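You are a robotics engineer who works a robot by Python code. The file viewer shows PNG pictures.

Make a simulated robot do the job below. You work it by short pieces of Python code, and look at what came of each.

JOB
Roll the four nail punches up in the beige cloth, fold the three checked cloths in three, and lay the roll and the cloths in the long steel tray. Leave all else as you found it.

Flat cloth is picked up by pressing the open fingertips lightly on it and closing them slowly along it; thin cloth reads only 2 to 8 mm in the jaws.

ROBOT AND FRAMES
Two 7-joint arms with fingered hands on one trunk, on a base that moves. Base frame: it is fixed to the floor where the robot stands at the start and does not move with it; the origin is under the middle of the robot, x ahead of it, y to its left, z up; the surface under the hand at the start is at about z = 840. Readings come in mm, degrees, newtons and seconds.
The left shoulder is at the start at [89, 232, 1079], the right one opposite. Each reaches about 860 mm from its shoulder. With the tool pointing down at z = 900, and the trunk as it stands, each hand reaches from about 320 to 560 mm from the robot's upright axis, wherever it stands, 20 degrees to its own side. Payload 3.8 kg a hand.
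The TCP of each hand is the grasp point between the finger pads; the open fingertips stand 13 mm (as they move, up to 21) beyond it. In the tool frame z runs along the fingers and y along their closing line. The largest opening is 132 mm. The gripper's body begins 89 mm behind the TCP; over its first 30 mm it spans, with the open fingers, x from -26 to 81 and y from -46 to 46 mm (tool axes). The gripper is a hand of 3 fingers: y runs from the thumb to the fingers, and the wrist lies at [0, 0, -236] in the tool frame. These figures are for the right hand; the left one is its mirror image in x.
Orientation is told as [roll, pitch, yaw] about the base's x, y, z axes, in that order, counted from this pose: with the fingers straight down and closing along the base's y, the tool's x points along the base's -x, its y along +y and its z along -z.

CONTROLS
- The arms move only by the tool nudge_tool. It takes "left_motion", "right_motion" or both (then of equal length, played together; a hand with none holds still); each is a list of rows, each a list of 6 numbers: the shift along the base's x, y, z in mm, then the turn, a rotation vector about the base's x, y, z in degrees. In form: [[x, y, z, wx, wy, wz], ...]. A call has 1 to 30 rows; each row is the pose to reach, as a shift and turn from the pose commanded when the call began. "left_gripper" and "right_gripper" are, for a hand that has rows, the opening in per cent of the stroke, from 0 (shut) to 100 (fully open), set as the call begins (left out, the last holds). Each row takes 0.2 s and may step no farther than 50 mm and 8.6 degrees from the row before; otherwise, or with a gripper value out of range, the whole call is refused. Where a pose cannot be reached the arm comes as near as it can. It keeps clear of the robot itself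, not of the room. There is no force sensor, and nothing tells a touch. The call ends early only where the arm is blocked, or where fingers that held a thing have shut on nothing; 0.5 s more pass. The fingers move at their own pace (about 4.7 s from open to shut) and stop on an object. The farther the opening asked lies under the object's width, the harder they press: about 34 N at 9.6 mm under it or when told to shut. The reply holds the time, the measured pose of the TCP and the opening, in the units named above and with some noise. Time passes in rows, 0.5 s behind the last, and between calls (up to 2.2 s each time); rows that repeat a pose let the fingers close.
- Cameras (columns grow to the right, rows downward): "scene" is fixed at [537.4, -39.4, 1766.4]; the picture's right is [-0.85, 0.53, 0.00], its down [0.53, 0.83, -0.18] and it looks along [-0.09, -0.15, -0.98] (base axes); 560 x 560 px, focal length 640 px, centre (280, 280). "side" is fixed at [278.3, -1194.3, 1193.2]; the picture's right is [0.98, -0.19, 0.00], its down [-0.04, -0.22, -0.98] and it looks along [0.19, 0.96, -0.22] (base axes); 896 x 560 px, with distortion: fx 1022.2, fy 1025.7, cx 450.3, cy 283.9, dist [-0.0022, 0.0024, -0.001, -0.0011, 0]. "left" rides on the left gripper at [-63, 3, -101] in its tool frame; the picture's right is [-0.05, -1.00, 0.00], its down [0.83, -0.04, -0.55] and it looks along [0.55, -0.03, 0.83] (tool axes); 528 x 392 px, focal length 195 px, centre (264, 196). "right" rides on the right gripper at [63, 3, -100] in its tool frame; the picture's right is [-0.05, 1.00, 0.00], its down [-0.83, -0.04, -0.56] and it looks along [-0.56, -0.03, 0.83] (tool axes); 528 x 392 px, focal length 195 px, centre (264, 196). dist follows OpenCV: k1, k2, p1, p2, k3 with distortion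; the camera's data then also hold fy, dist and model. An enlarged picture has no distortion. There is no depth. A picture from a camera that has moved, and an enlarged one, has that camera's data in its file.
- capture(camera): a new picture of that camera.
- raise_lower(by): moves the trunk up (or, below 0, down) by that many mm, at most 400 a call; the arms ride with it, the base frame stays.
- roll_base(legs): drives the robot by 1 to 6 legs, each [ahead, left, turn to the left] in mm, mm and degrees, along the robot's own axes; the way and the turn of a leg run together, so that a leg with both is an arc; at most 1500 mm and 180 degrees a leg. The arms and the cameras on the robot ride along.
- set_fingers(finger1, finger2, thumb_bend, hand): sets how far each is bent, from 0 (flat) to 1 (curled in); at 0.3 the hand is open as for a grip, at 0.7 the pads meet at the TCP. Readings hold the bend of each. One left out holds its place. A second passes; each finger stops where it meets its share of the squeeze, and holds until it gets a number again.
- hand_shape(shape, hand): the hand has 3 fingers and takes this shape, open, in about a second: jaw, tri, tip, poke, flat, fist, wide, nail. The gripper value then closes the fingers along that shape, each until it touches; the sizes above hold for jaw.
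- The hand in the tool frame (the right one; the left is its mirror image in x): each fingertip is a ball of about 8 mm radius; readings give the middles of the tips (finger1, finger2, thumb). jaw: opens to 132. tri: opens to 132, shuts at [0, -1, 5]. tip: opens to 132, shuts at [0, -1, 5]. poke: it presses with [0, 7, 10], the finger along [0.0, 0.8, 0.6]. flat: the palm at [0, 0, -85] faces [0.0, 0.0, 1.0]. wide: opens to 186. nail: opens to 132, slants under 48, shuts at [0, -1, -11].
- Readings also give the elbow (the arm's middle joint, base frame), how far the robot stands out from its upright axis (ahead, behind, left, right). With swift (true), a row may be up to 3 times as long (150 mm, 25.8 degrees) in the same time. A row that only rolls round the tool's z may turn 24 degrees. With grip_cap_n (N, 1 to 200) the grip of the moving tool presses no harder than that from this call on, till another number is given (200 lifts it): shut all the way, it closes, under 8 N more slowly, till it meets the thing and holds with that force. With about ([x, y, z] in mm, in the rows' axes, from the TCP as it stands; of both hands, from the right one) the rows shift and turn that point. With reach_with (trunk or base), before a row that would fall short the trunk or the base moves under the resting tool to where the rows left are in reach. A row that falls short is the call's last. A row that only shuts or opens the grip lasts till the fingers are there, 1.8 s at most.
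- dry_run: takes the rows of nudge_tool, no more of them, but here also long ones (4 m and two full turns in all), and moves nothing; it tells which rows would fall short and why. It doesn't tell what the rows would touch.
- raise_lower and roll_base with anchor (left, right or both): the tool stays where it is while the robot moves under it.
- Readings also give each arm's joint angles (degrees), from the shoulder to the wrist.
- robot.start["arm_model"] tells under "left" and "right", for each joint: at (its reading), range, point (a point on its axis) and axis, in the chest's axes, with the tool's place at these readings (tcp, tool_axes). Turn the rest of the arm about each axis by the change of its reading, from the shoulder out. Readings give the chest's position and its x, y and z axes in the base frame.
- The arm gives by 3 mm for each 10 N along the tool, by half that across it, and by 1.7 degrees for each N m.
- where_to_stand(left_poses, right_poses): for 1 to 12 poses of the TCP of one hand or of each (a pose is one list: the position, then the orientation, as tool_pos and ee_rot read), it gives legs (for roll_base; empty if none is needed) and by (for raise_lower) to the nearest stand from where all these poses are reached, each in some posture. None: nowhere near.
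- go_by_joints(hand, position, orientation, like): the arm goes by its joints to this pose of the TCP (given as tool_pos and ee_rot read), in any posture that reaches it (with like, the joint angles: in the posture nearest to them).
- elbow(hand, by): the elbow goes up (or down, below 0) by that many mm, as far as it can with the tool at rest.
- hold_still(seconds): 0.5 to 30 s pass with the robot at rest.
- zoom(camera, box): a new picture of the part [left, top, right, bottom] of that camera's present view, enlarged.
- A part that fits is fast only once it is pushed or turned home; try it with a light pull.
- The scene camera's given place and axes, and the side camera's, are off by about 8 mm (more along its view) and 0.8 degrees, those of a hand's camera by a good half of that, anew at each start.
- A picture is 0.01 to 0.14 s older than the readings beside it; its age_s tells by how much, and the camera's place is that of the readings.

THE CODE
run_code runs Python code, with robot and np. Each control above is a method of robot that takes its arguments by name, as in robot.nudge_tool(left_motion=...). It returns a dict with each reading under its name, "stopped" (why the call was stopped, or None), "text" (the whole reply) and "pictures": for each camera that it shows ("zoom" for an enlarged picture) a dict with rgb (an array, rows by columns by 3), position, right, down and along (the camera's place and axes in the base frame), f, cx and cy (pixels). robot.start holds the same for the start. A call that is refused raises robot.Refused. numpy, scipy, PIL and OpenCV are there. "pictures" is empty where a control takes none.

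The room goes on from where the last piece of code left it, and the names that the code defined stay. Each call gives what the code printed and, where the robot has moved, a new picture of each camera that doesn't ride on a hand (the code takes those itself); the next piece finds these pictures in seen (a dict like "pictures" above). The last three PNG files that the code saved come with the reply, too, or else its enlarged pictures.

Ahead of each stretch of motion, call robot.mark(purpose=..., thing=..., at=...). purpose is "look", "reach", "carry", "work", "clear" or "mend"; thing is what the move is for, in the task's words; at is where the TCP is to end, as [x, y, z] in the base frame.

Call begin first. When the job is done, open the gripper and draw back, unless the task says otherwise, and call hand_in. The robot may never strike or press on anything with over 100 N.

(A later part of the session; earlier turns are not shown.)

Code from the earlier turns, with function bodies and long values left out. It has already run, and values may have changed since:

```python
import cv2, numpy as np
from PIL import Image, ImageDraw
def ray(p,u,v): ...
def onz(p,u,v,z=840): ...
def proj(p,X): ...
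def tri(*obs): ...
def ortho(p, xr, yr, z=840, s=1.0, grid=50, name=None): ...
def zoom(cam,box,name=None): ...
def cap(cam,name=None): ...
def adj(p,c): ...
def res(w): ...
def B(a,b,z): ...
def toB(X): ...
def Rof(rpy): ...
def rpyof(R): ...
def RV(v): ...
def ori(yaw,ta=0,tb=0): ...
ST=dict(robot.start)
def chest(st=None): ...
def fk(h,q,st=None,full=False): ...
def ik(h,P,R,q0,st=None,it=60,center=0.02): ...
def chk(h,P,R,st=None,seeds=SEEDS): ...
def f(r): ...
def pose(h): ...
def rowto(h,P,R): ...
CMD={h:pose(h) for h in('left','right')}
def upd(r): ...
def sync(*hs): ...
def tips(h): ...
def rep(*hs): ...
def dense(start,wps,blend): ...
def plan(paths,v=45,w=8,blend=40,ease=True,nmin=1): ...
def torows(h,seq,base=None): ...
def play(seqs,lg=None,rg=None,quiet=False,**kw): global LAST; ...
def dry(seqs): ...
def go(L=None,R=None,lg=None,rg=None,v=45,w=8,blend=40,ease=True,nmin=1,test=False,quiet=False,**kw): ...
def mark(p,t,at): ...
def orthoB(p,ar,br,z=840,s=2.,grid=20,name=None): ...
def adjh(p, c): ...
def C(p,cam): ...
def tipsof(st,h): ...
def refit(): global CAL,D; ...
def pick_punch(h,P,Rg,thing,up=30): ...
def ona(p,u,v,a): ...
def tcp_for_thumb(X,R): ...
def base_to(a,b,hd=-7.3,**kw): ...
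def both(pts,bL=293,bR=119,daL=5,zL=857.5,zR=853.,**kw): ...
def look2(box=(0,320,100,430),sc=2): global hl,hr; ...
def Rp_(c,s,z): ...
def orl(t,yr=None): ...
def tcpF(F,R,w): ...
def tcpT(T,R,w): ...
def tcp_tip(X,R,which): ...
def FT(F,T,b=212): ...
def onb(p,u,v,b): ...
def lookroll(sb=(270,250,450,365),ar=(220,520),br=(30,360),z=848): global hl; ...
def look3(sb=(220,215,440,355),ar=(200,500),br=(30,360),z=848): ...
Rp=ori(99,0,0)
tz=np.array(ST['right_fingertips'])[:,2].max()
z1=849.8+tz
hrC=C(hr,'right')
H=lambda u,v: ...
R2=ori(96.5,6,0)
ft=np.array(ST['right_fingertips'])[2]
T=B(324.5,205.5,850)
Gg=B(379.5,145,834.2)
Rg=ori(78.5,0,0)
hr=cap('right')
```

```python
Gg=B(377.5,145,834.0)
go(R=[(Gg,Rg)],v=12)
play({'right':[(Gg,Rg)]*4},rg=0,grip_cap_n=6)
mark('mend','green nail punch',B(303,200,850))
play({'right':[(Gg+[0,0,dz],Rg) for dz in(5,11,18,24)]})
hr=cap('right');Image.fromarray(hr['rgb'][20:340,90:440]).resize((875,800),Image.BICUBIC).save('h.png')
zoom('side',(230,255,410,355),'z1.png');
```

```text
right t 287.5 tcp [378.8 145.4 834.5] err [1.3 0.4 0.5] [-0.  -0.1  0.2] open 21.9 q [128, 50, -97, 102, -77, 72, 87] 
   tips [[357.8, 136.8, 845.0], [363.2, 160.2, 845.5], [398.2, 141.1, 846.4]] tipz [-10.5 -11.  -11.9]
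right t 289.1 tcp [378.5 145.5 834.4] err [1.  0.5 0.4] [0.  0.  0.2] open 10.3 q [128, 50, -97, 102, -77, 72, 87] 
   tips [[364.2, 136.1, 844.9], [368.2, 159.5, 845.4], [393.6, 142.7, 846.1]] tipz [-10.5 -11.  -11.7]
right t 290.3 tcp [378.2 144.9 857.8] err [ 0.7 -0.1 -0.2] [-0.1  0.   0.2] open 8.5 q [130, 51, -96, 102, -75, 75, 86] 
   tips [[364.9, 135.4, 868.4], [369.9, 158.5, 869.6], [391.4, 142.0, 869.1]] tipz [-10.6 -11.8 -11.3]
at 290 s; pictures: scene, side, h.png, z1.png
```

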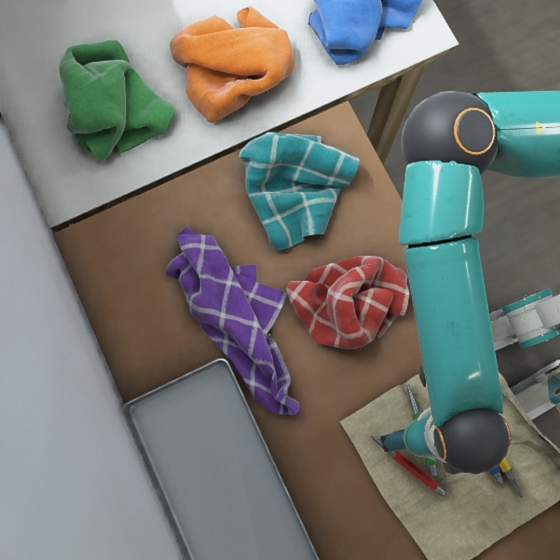

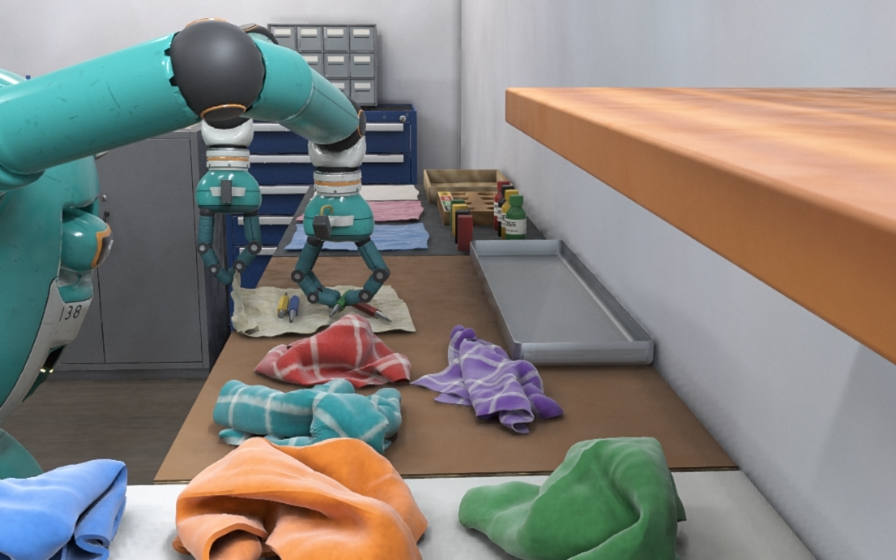

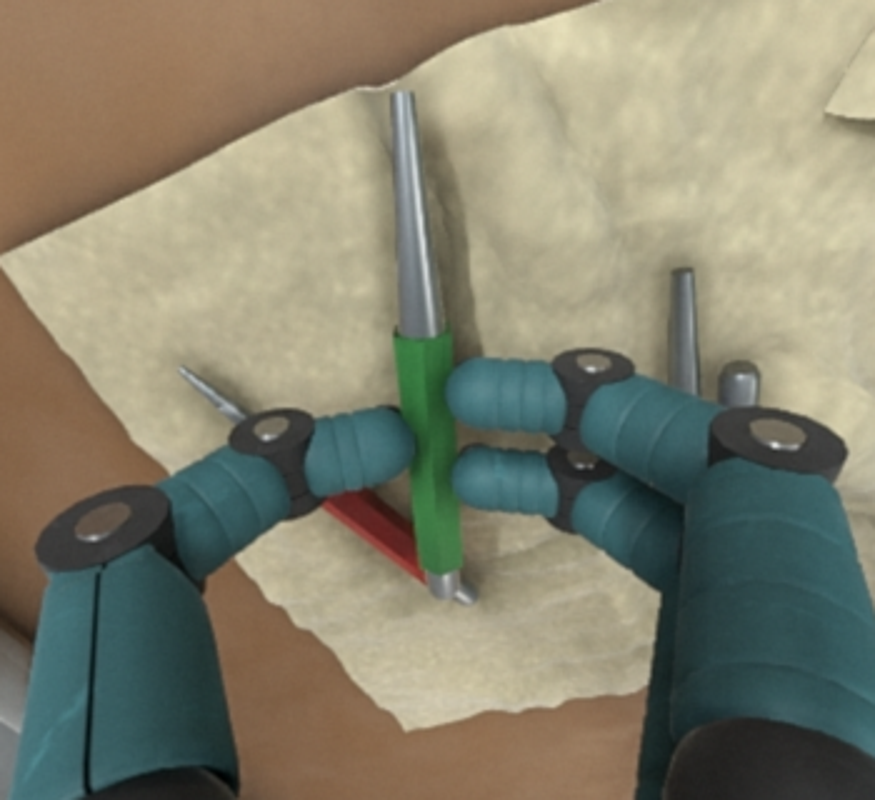

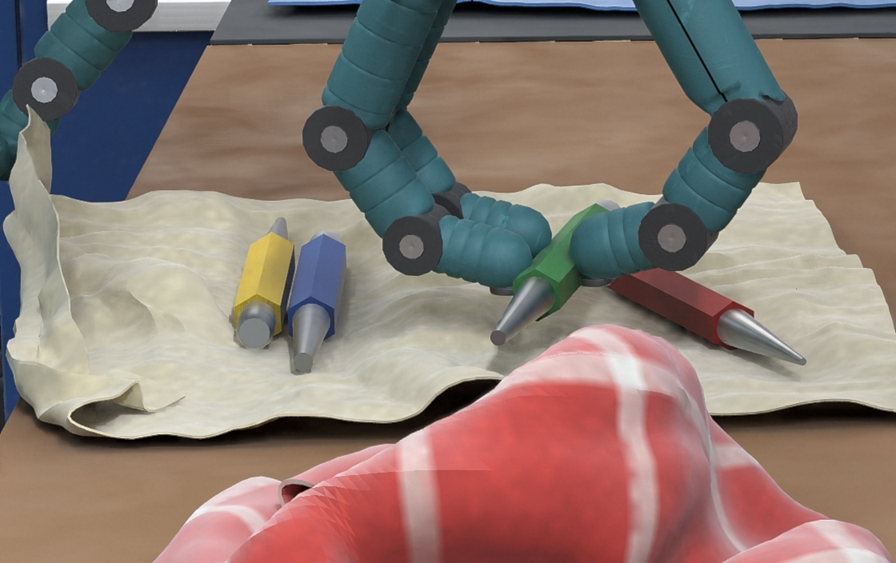

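```python
Rg2=ori(92,0,0)
go(R=[(B(345,175,868),ori(85,0,0)),(B(303,196,862),Rg2)],v=25,blend=30)
hr=cap('right');hrC=C(hr,'right');Image.fromarray(hr['rgb'][60:300,160:360]).resize((800,960),Image.BICUBIC).save('h.png')
zs=C(zoom('side',(260,270,340,330),'z1.png'),'side')
```

```text
right t 291.9 tcp [303.4 196.6 862. ] err [0.4 0.6 0. ] [ 0.  -0.1 -0. ] open 8.5 q [132, 45, -94, 112, -76, 73, 89] 
   tips [[292.7, 184.3, 872.6], [292.2, 208.0, 873.8], [317.0, 196.8, 873.3]] tipz [-10.6 -11.8 -11.3]
at 292 s; pictures: scene, side, h.png, z1.png
```

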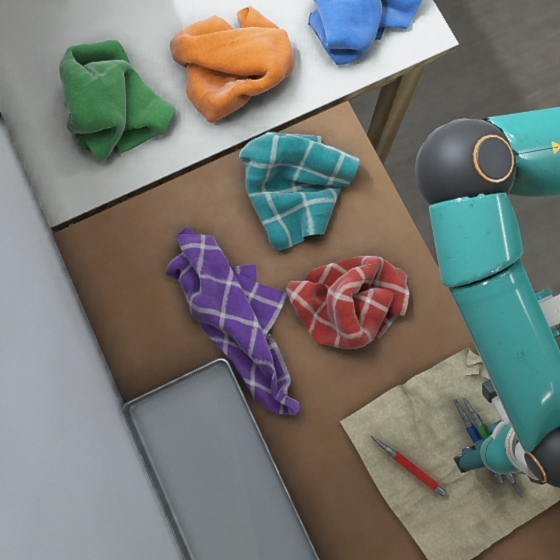

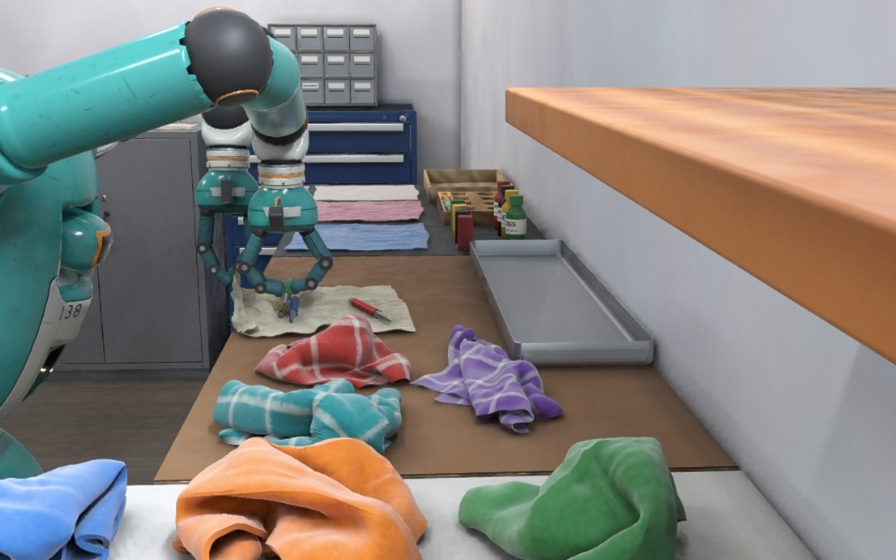

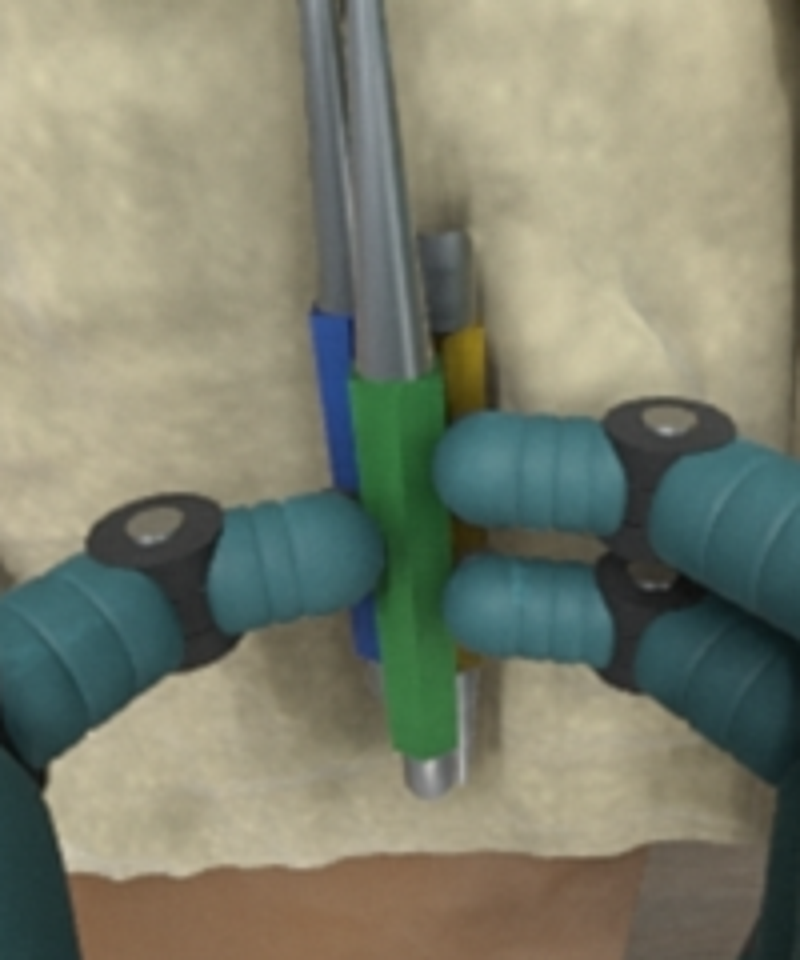

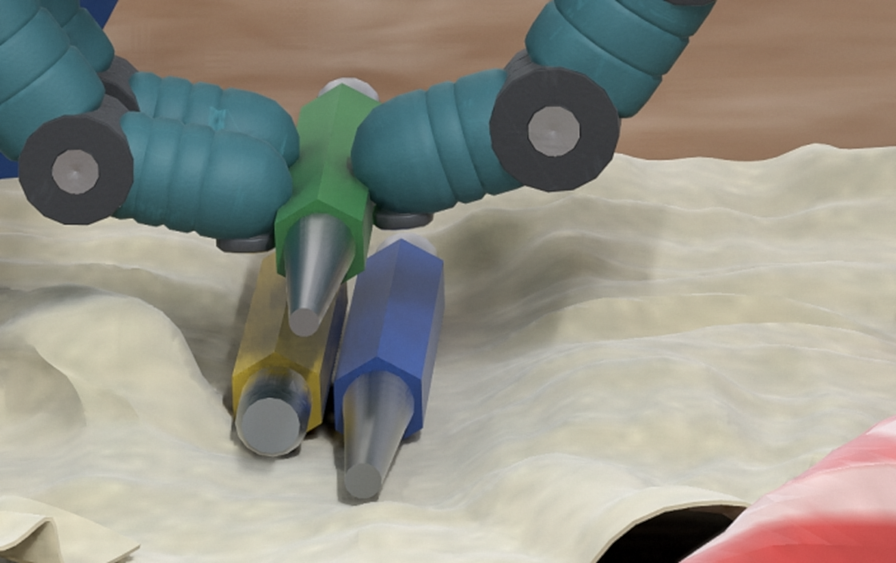

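```python
P=B(304.2,196,853.6)
go(R=[(P,Rg2)],v=4)
play({'right':[(P,Rg2)]*3},rg=22,quiet=True)
go(R=[(B(306,196,885),Rg2)],v=14)
hr=cap('right');hrC=C(hr,'right');Image.fromarray(hr['rgb'][20:340,90:440]).resize((875,800),Image.BICUBIC).save('h.png')
zs=C(zoom('side',(260,270,340,330),'z1.png'),'side')
```

```text
right t 292.9 tcp [305.5 195.9 853.7] err [ 1.3 -0.1  0.1] [ 0.   0.  -0.1] open 8.5 q [132, 45, -94, 112, -77, 73, 89] 
   tips [[294.8, 183.5, 864.3], [294.3, 207.2, 865.5], [319.1, 196.1, 865.0]] tipz [-10.6 -11.8 -11.3]
right t 295.7 tcp [306.2 196.4 884.7] err [ 0.2  0.4 -0.3] [ 0.   0.  -0.1] open 20.5 q [134, 46, -92, 111, -73, 76, 88] 
   tips [[287.8, 183.4, 895.9], [287.4, 208.4, 895.6], [325.8, 197.8, 896.6]] tipz [-11.2 -10.9 -11.9]
at 296 s; pictures: scene, side, h.png, z1.png
```

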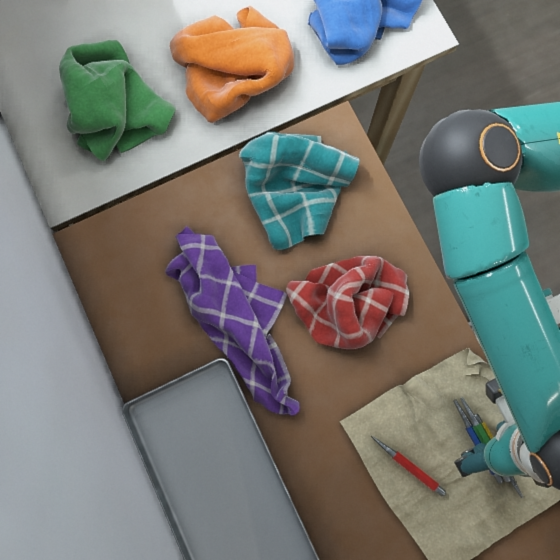

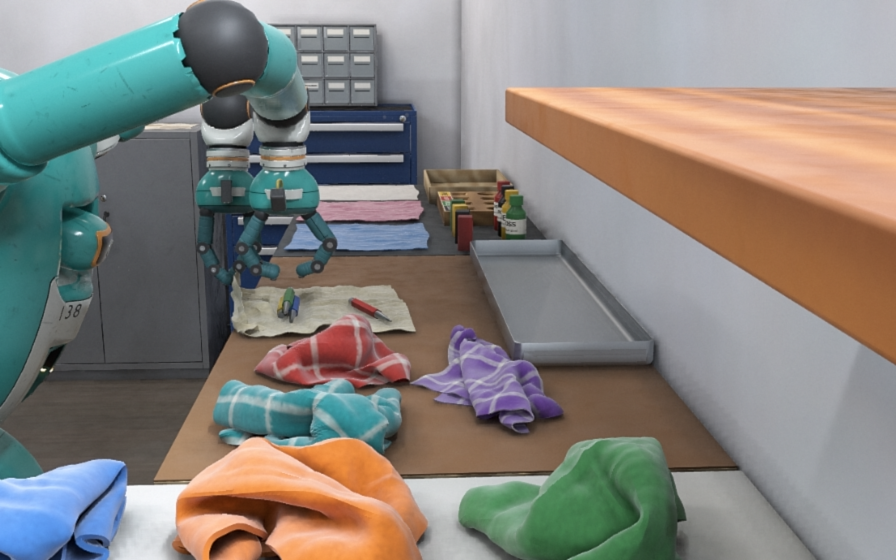

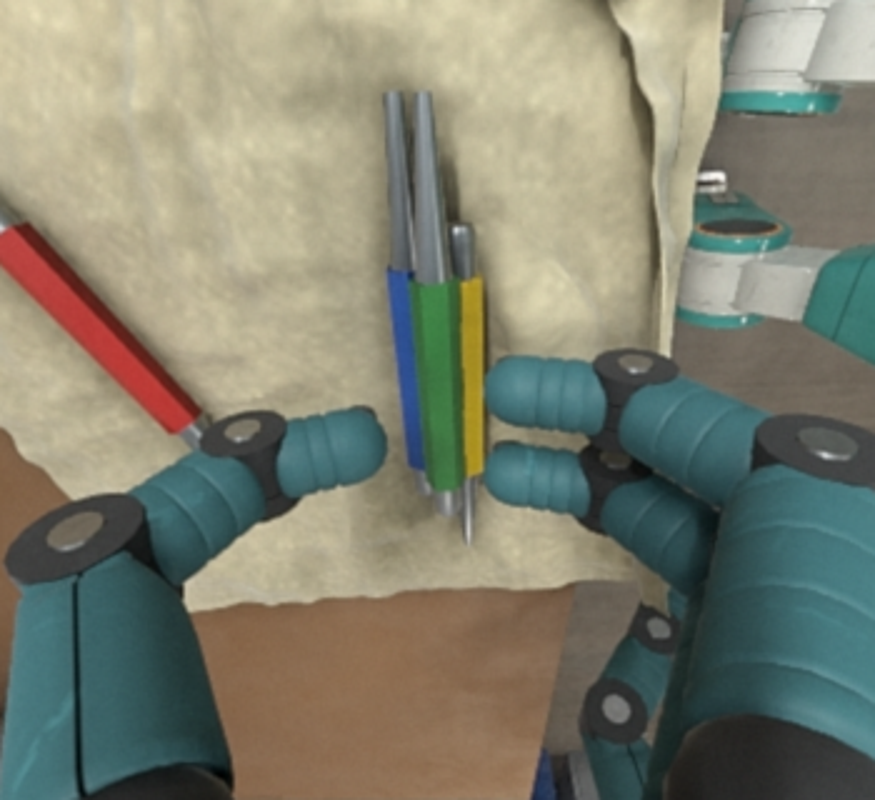

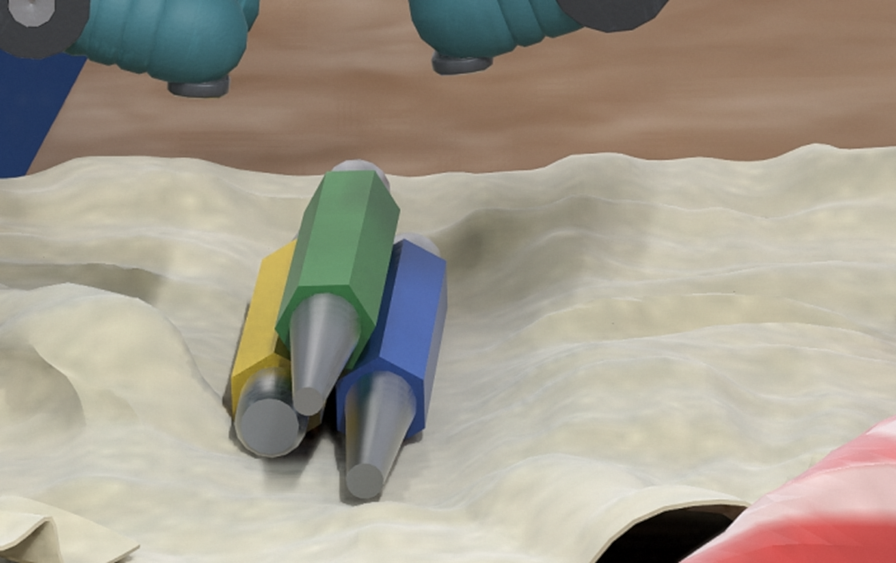

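```python
Rs=orl(24,24)
mark('mend','red nail punch',B(430,201,856))
go(R=[(B(370,198,910),orl(8,10))],quiet=True)
upd(robot.hand_shape(shape='jaw',hand='right'))
go(R=[(B(420,200,905),orl(20,22)),(B(436,203,878),Rs)],rg=0,nmin=21,grip_cap_n=10)
hr=cap('right');hrC=C(hr,'right')
orthoB(hrC,(270,480),(80,300),z=845,s=4,name='o1.png');
zs=C(zoom('side',(260,250,420,350),'z1.png'),'side')
```

```text
right t 302.5 tcp [436.3 203.4 877.3] err [ 0.3  0.4 -0.7] [-0.1 -0.  -0.1] open 10.2 q [126, 16, -91, 34, -65, 109, 21] 
   tips [[430.7, 187.7, 877.7], [420.6, 209.1, 876.7], [449.2, 208.9, 866.1]] tipz [4.3 5.4 4.5]
at 303 s; pictures: scene, side, o1.png, z1.png
```

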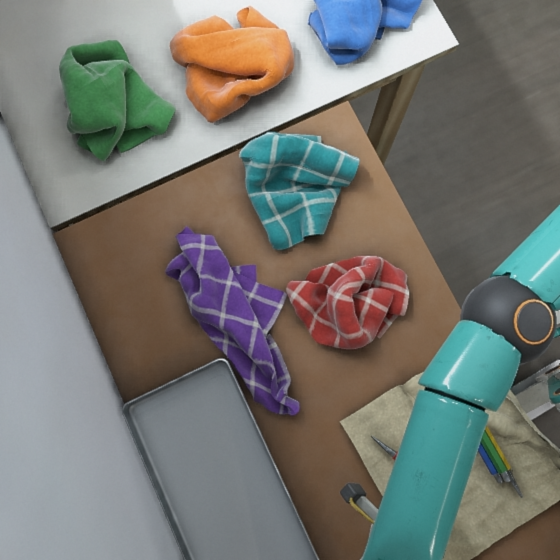

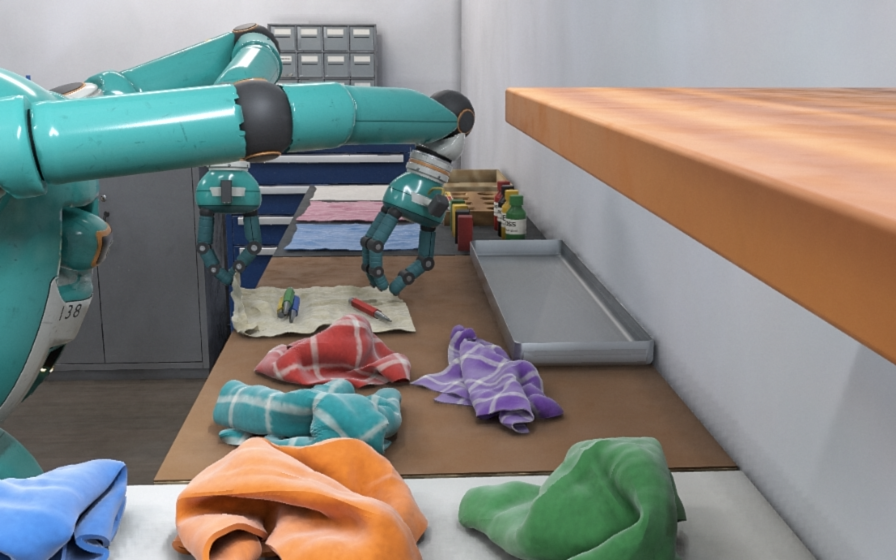

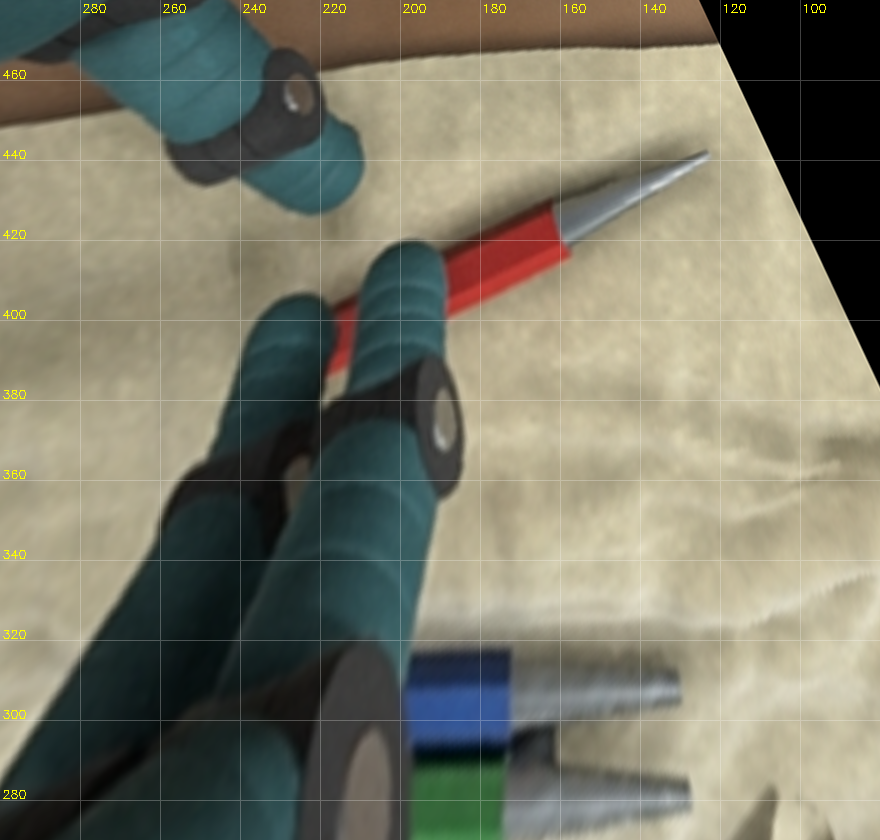

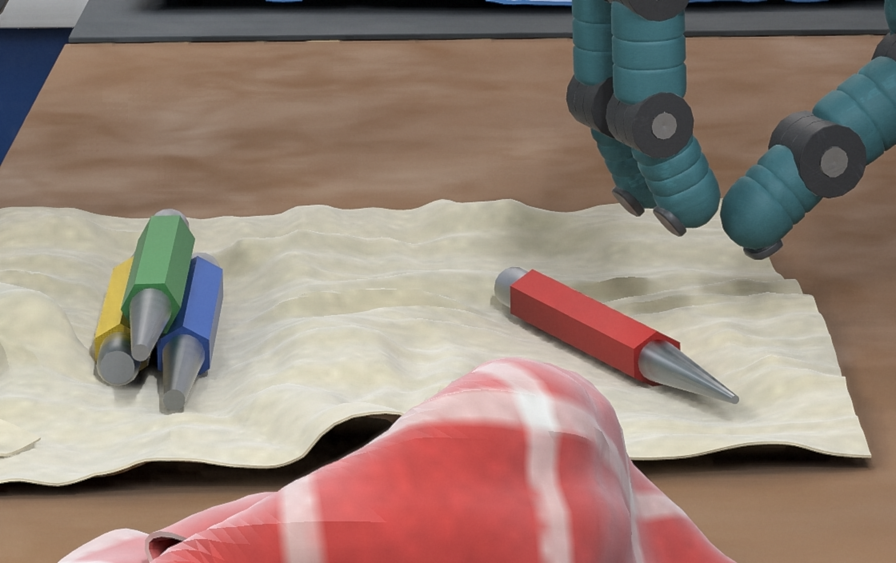

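```python
mark('mend','red nail punch',B(352,200,855))
go(R=[(B(433,201,855),Rs)],v=12,quiet=True)
go(R=[(B(405,196,855),orl(24,14)),(B(375,197,855),orl(24,5)),(B(356,198,855),orl(24,3))],v=11,blend=20)
hr=cap('right');hrC=C(hr,'right')
orthoB(hrC,(270,400),(100,300),z=845,s=5,name='o1.png');
zs=C(zoom('side',(260,260,380,335),'z1.png'),'side')
```

```text
right t 306.1 tcp [356.4 198.6 855. ] err [0.4 0.6 0. ] [ 0.  -0.   0.1] open 0.0 q [124, 36, -90, 75, -57, 92, 60] 
   tips [[353.1, 186.7, 852.0], [351.9, 210.3, 852.6], [361.4, 198.5, 850.0]] tipz [4.3 3.7 2.5]
at 306 s; pictures: scene, side, o1.png, z1.png
```

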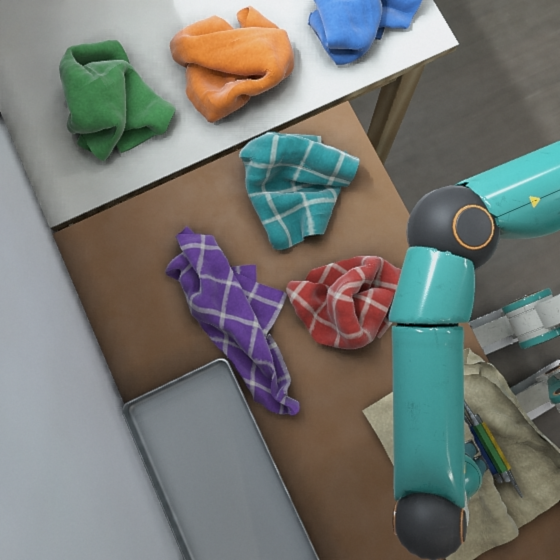

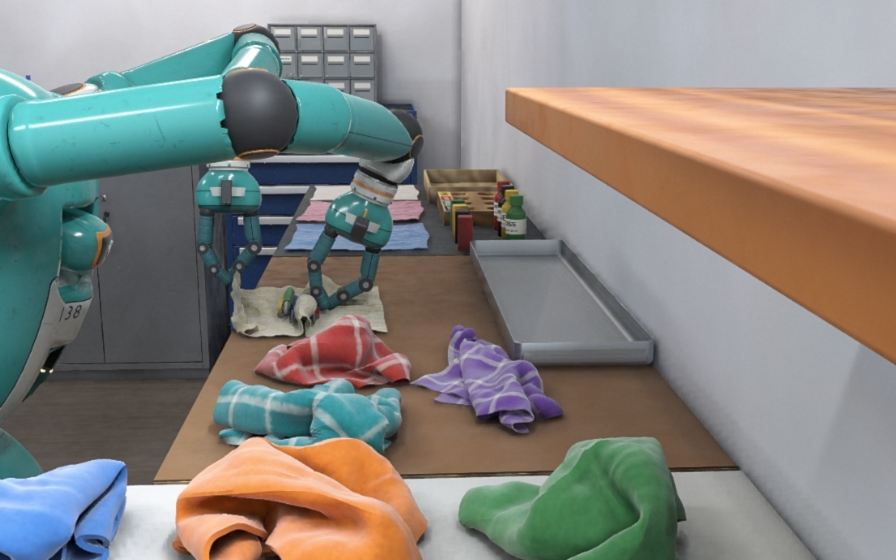

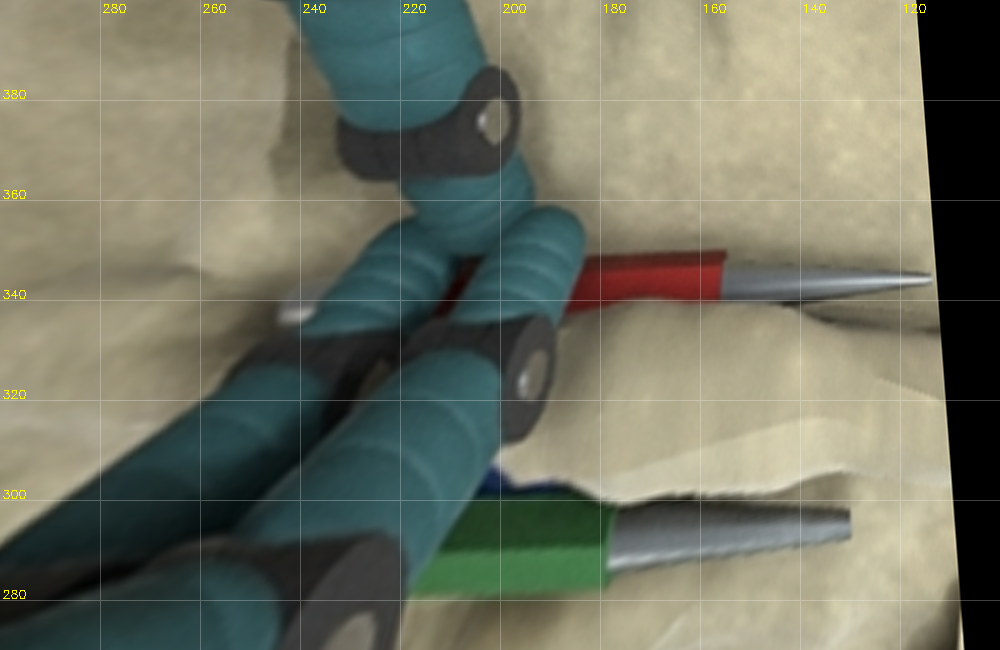

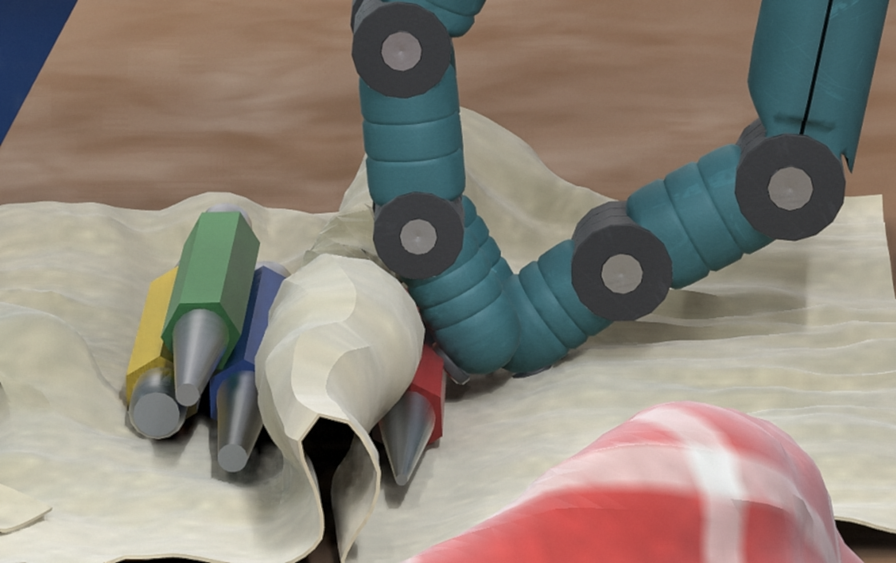

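```python
def spread_pose(aF,w,zF=849.0,zT=846.0,b=198,yr=3):
    yF,yT=(w/2+8,-(w/2+8.5)) if w>0 else (4.5,-4.5)
    f=np.array([0,yF,4.8]);t=np.array([0,yT,3.4])
    tl=np.degrees(np.arcsin(np.clip((zF-zT+1.4)/(yF-yT),0,.35)))
    R=orl(tl,yr)
    return (B(aF,b,zF)-R@f,R)
mark('mend','beige cloth',B(372,198,853))
go(R=[spread_pose(352,0,849,846.5)],v=5,w=5)
for aF,w in[(351,14),(348,28),(344,42)]:
    go(R=[spread_pose(aF,w)],rg=w,v=5,w=5,nmin=3,ease=False)
hr=cap('right');hrC=C(hr,'right')
orthoB(hrC,(270,480),(100,300),z=843,s=4,name='o1.png');
zs=C(zoom('side',(260,260,420,350),'z1.png'),'side')
```

```text
right t 307.2 tcp [358.  198.1 852.1] err [ 0.1 -0.2  0.2] [0.3 0.  0.1] open 0.0 q [124, 37, -91, 79, -59, 88, 62] 
   tips [[355.3, 186.3, 848.5], [353.6, 210.4, 849.2], [361.5, 198.2, 847.5]] tipz [4.5 4.1 3.1]
right t 308.4 tcp [367.2 199.1 853.3] err [0.7 0.3 1.7] [ 0.  -0.2  0.3] open 16.9 q [127, 41, -92, 90, -68, 80, 69] 
   tips [[352.1, 186.1, 851.0], [350.8, 210.2, 850.9], [383.3, 199.6, 848.2]] tipz [4.5 4.6 2.8]
right t 309.6 tcp [370.7 199.8 853.7] err [0.4 0.7 2.1] [ 0.  -0.3  0. ] open 32.2 q [128, 41, -92, 92, -70, 79, 71] 
   tips [[348.1, 187.2, 850.6], [347.8, 210.5, 850.5], [395.7, 200.7, 846.8]] tipz [5.3 5.3 4.5]
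right t 310.7 tcp [373.1 199.8 853.8] err [-0.1  0.3  2.2] [-0.1 -0.2  0. ] open 43.3 q [128, 42, -93, 92, -72, 78, 72] 
   tips [[344.8, 186.5, 851.3], [343.3, 210.2, 851.6], [405.0, 201.2, 847.1]] tipz [4.6 4.3 4.4]
at 311 s; pictures: scene, side, o1.png, z1.png
```

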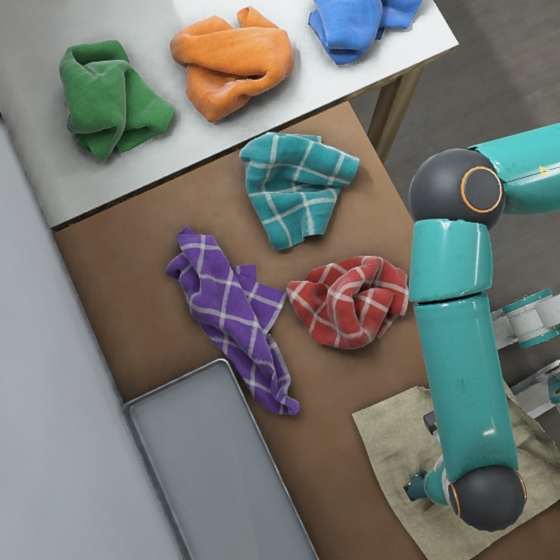

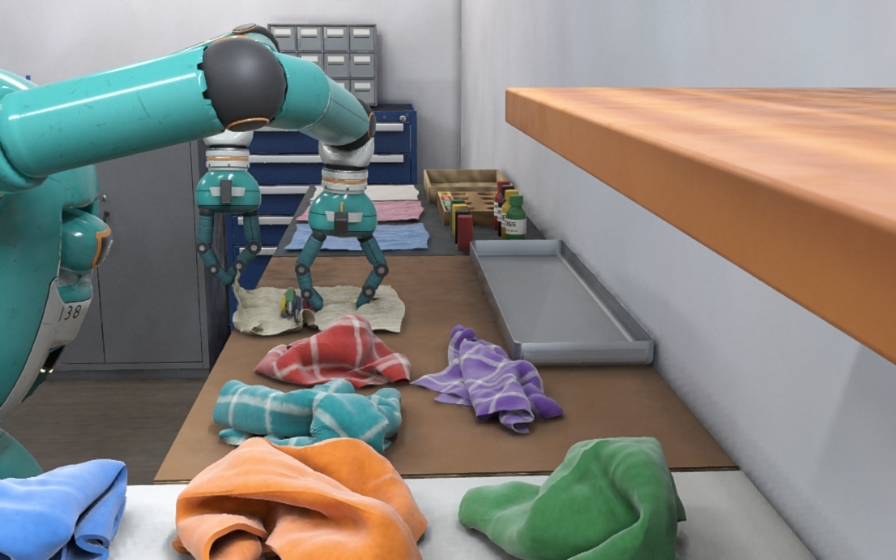

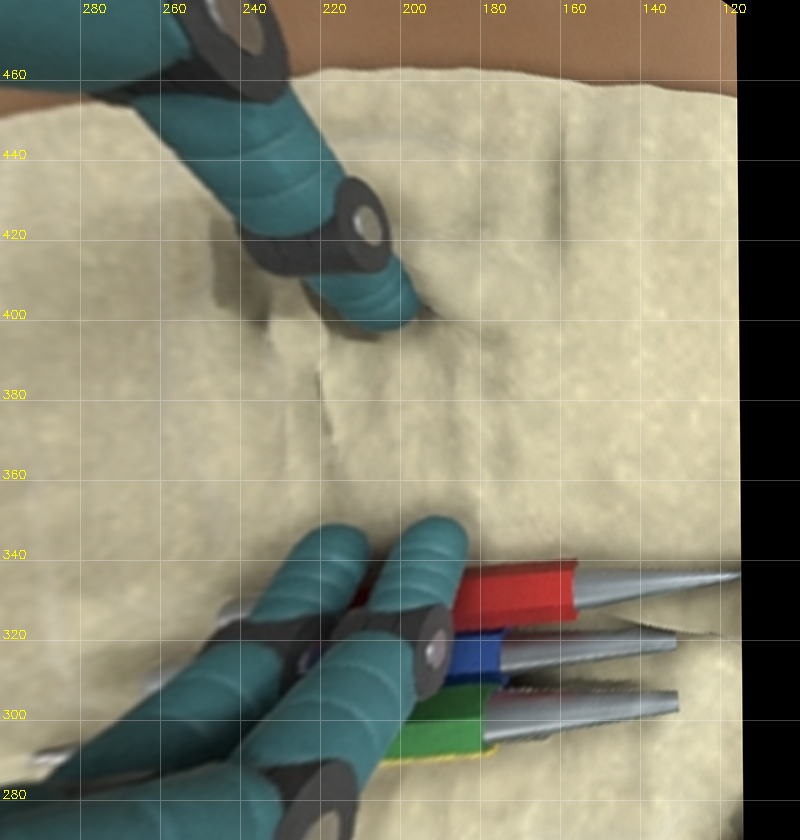

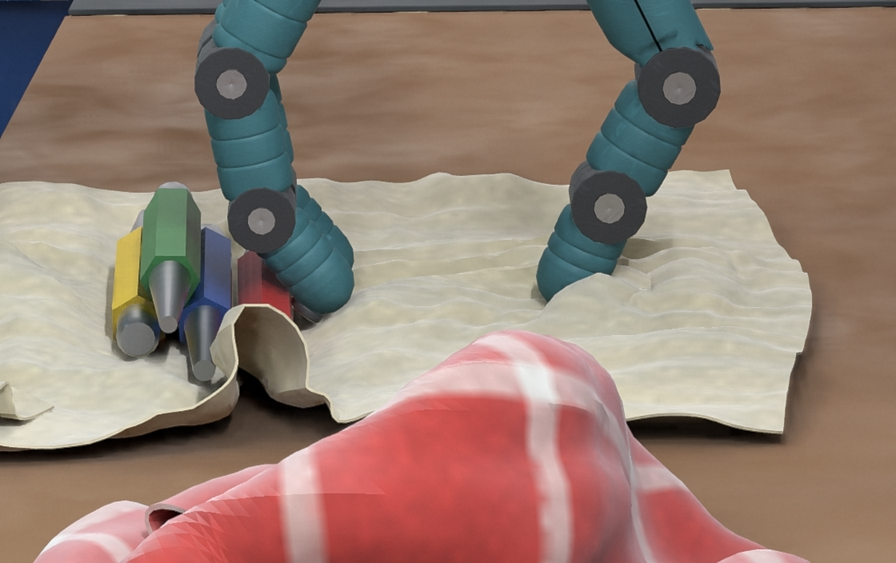

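```python
mark('reach','beige cloth',B(268,112,895))
P0,R0_=CMD['right']
go(R=[(P0+B(3,0,40),R0_),(B(320,150,910),ori(92,2,0)),(B(270,125,900),ori(90,0,0))],rg=28,blend=25,v=35)
hr=cap('right');hrC=C(hr,'right');Image.fromarray(hr['rgb'][0:320,90:440]).resize((875,800),Image.BICUBIC).save('h.png')
zs=C(zoom('side',(215,275,315,345),'z1.png'),'side')
zc=C(zoom('scene',(420,320,540,440),'z2.png'),'scene')
```

```text
right t 313.0 tcp [270.7 125.5 900.2] err [0.7 0.5 0.2] [0.1 0.1 0. ] open 29.1 q [135, 60, -91, 126, -73, 76, 90] 
   tips [[248.6, 113.7, 895.4], [248.6, 137.8, 894.9], [293.4, 124.8, 896.5]] tipz [4.8 5.4 3.7]
at 313 s; pictures: scene, side, h.png, z1.png, z2.png
```

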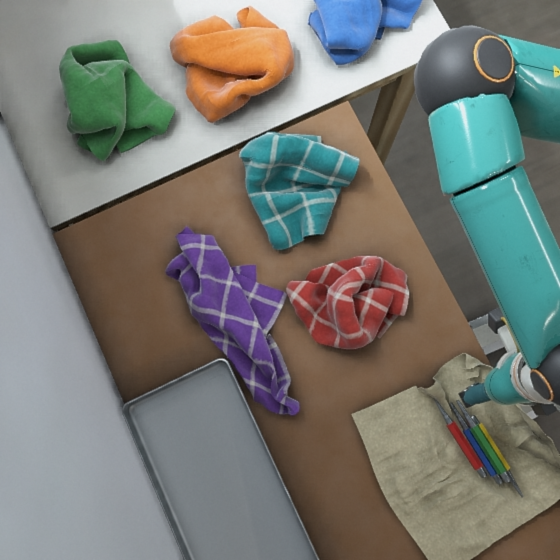

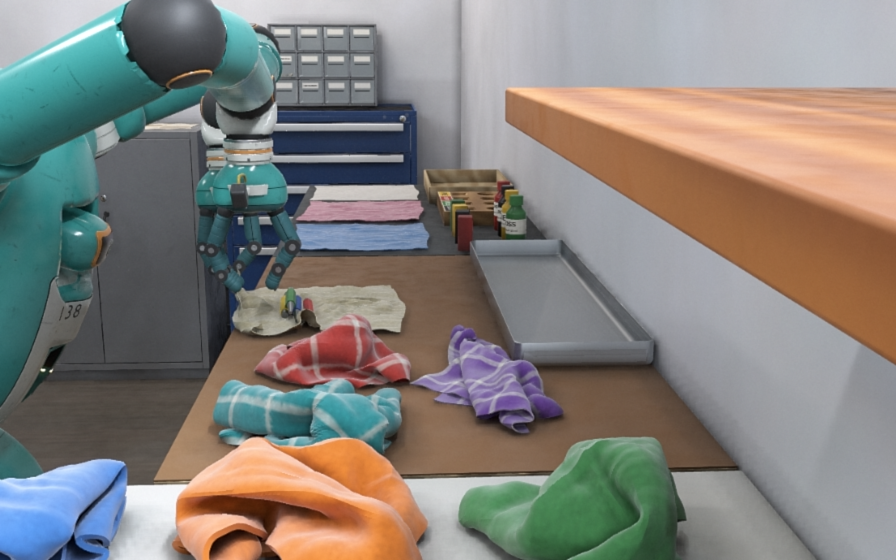

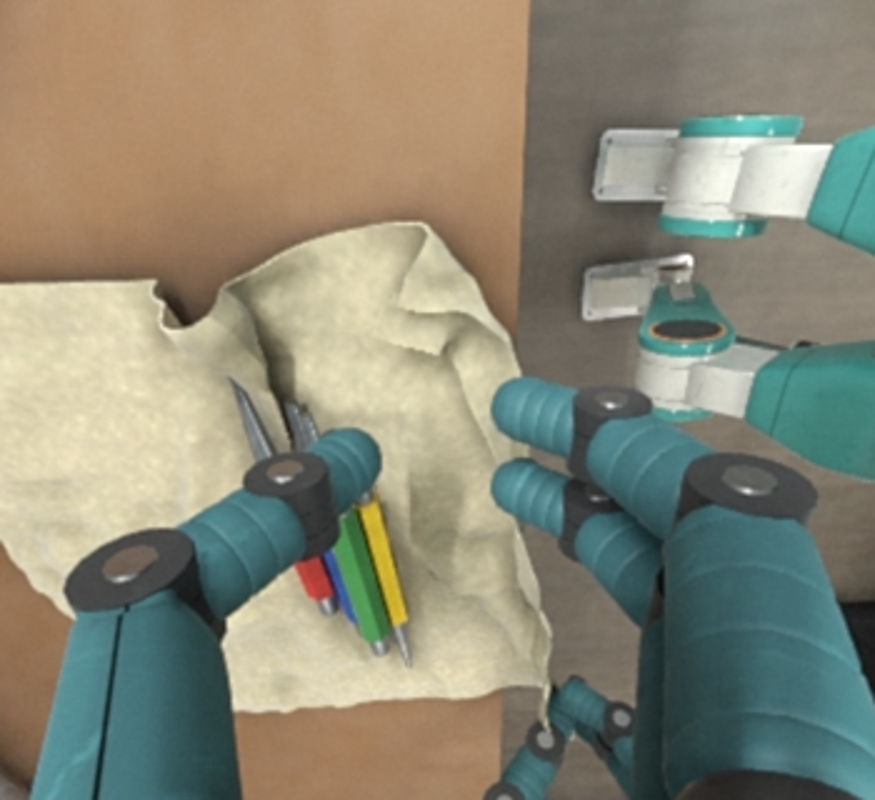

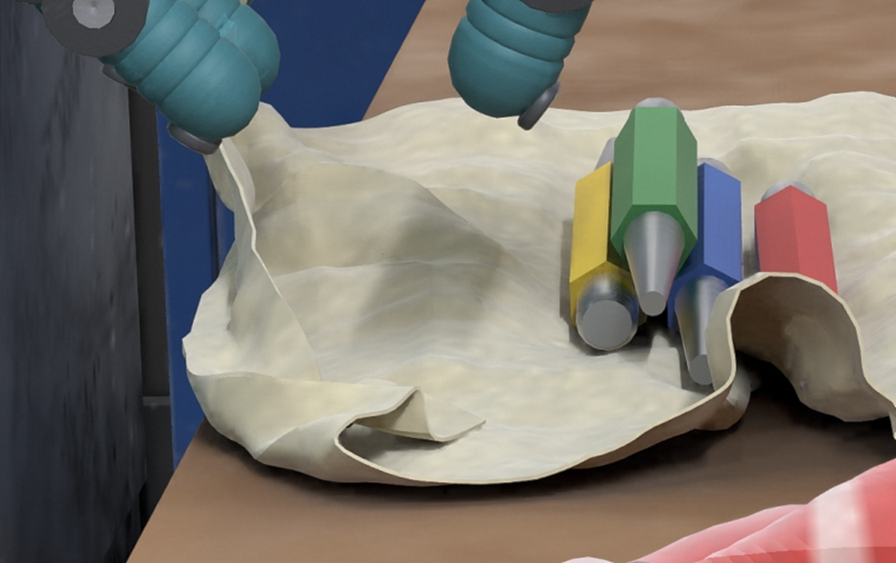

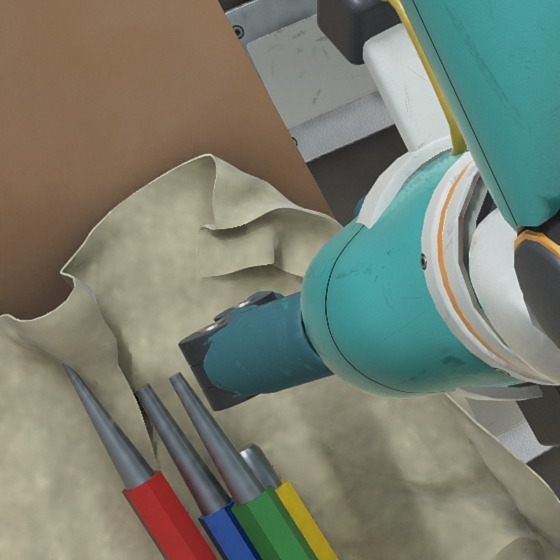

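```python
H=lambda u,v:(hrC,90+u/2.5,v/2.5)
for nm,o in [('corner',[(zs,485,422),(zc,200,278)]),('corner h',[(zs,485,422),H(385,345)]),('fold',[(zs,342,445),(zc,211,155)]),('pleat',[(zs,415,389),(zc,213,229)]),('edge',[(zs,318,378),H(440,353)])]:
    X,r=tri(*o);print(nm,toB(X).round(1),r)
orthoB(hrC,(220,360),(50,230),z=843,s=5,name='o1.png');
```

```text
corner [290.8 113.3 845.6] [0.0, 0.0]
corner h [289.  114.5 845. ] [1.7, 1.7]
fold [271.9  81.7 851.1] [0.6, 0.6]
pleat [282.  101.3 854.3] [0.5, 0.5]
edge [267.1 114.8 852.9] [2.1, 2.1]
at 313 s; pictures: o1.png
```

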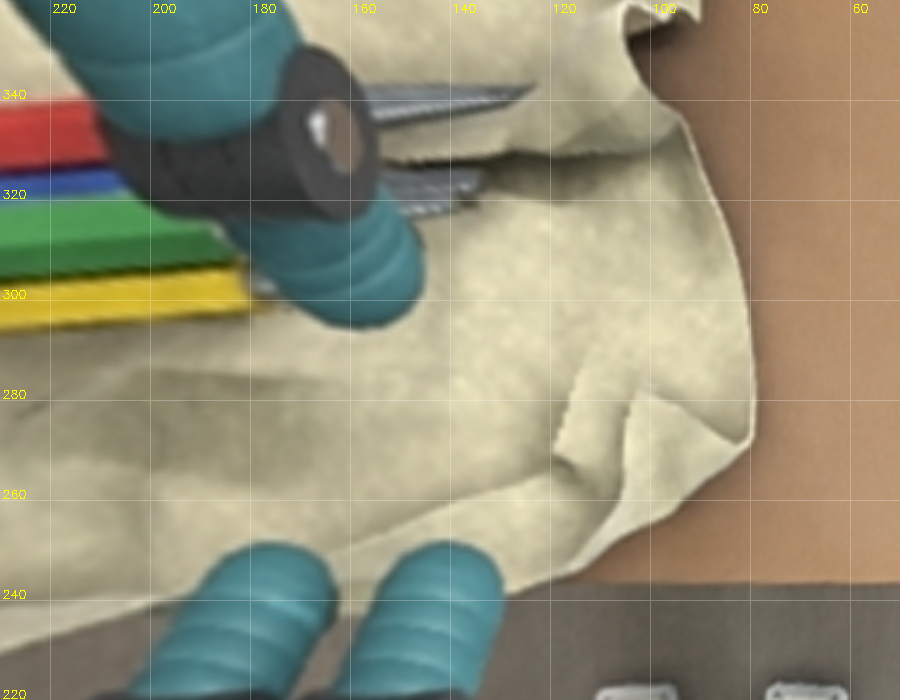

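```python
Rc=ori(165,0,0)
G=B(272,103,853)
mark('reach','beige cloth',G)
go(R=[(B(272,105,880),Rc)],rg=26,w=12,quiet=True) if False else go(R=[(B(272,105,880),Rc)],rg=26,w=8.4,quiet=True)
go(R=[(G,Rc)],v=12)
play({'right':[(G,Rc)]*3},rg=0,grip_cap_n=20)
go(R=[(B(270,100,874),ori(150,0,0))],v=10,w=5)
hr=cap('right');hrC=C(hr,'right');Image.fromarray(hr['rgb'][0:320,90:440]).resize((875,800),Image.BICUBIC).save('h.png')
zs=C(zoom('side',(215,265,335,345),'z1.png'),'side')
```

```text
right t 316.7 tcp [272.3 102.9 852.9] err [ 0.3 -0.1 -0.1] [-0.1  0.   0.1] open 27.6 q [125, 63, -89, 129, -82, 77, 16] 
   tips [[279.2, 80.0, 848.0], [255.5, 85.8, 847.3], [278.5, 124.8, 848.9]] tipz [4.9 5.6 4. ]
right t 319.1 tcp [272.4 103.2 853.5] err [0.4 0.2 0.5] [-0.1  0.   0.1] open 0.0 q [125, 63, -89, 129, -82, 77, 16] 
   tips [[285.6, 105.4, 849.9], [260.5, 103.2, 847.7], [273.1, 107.1, 849.1]] tipz [3.6 5.8 4.4]
right t 320.4 tcp [270.5 100.4 873.8] err [ 0.5  0.4 -0.2] [-0.1 -0.1 -0. ] open 0.0 q [127, 64, -88, 129, -78, 78, 30] 
   tips [[283.9, 99.0, 870.2], [259.6, 105.1, 867.9], [272.0, 103.0, 869.9]] tipz [3.6 5.9 3.9]
at 321 s; pictures: scene, side, h.png, z1.png
```

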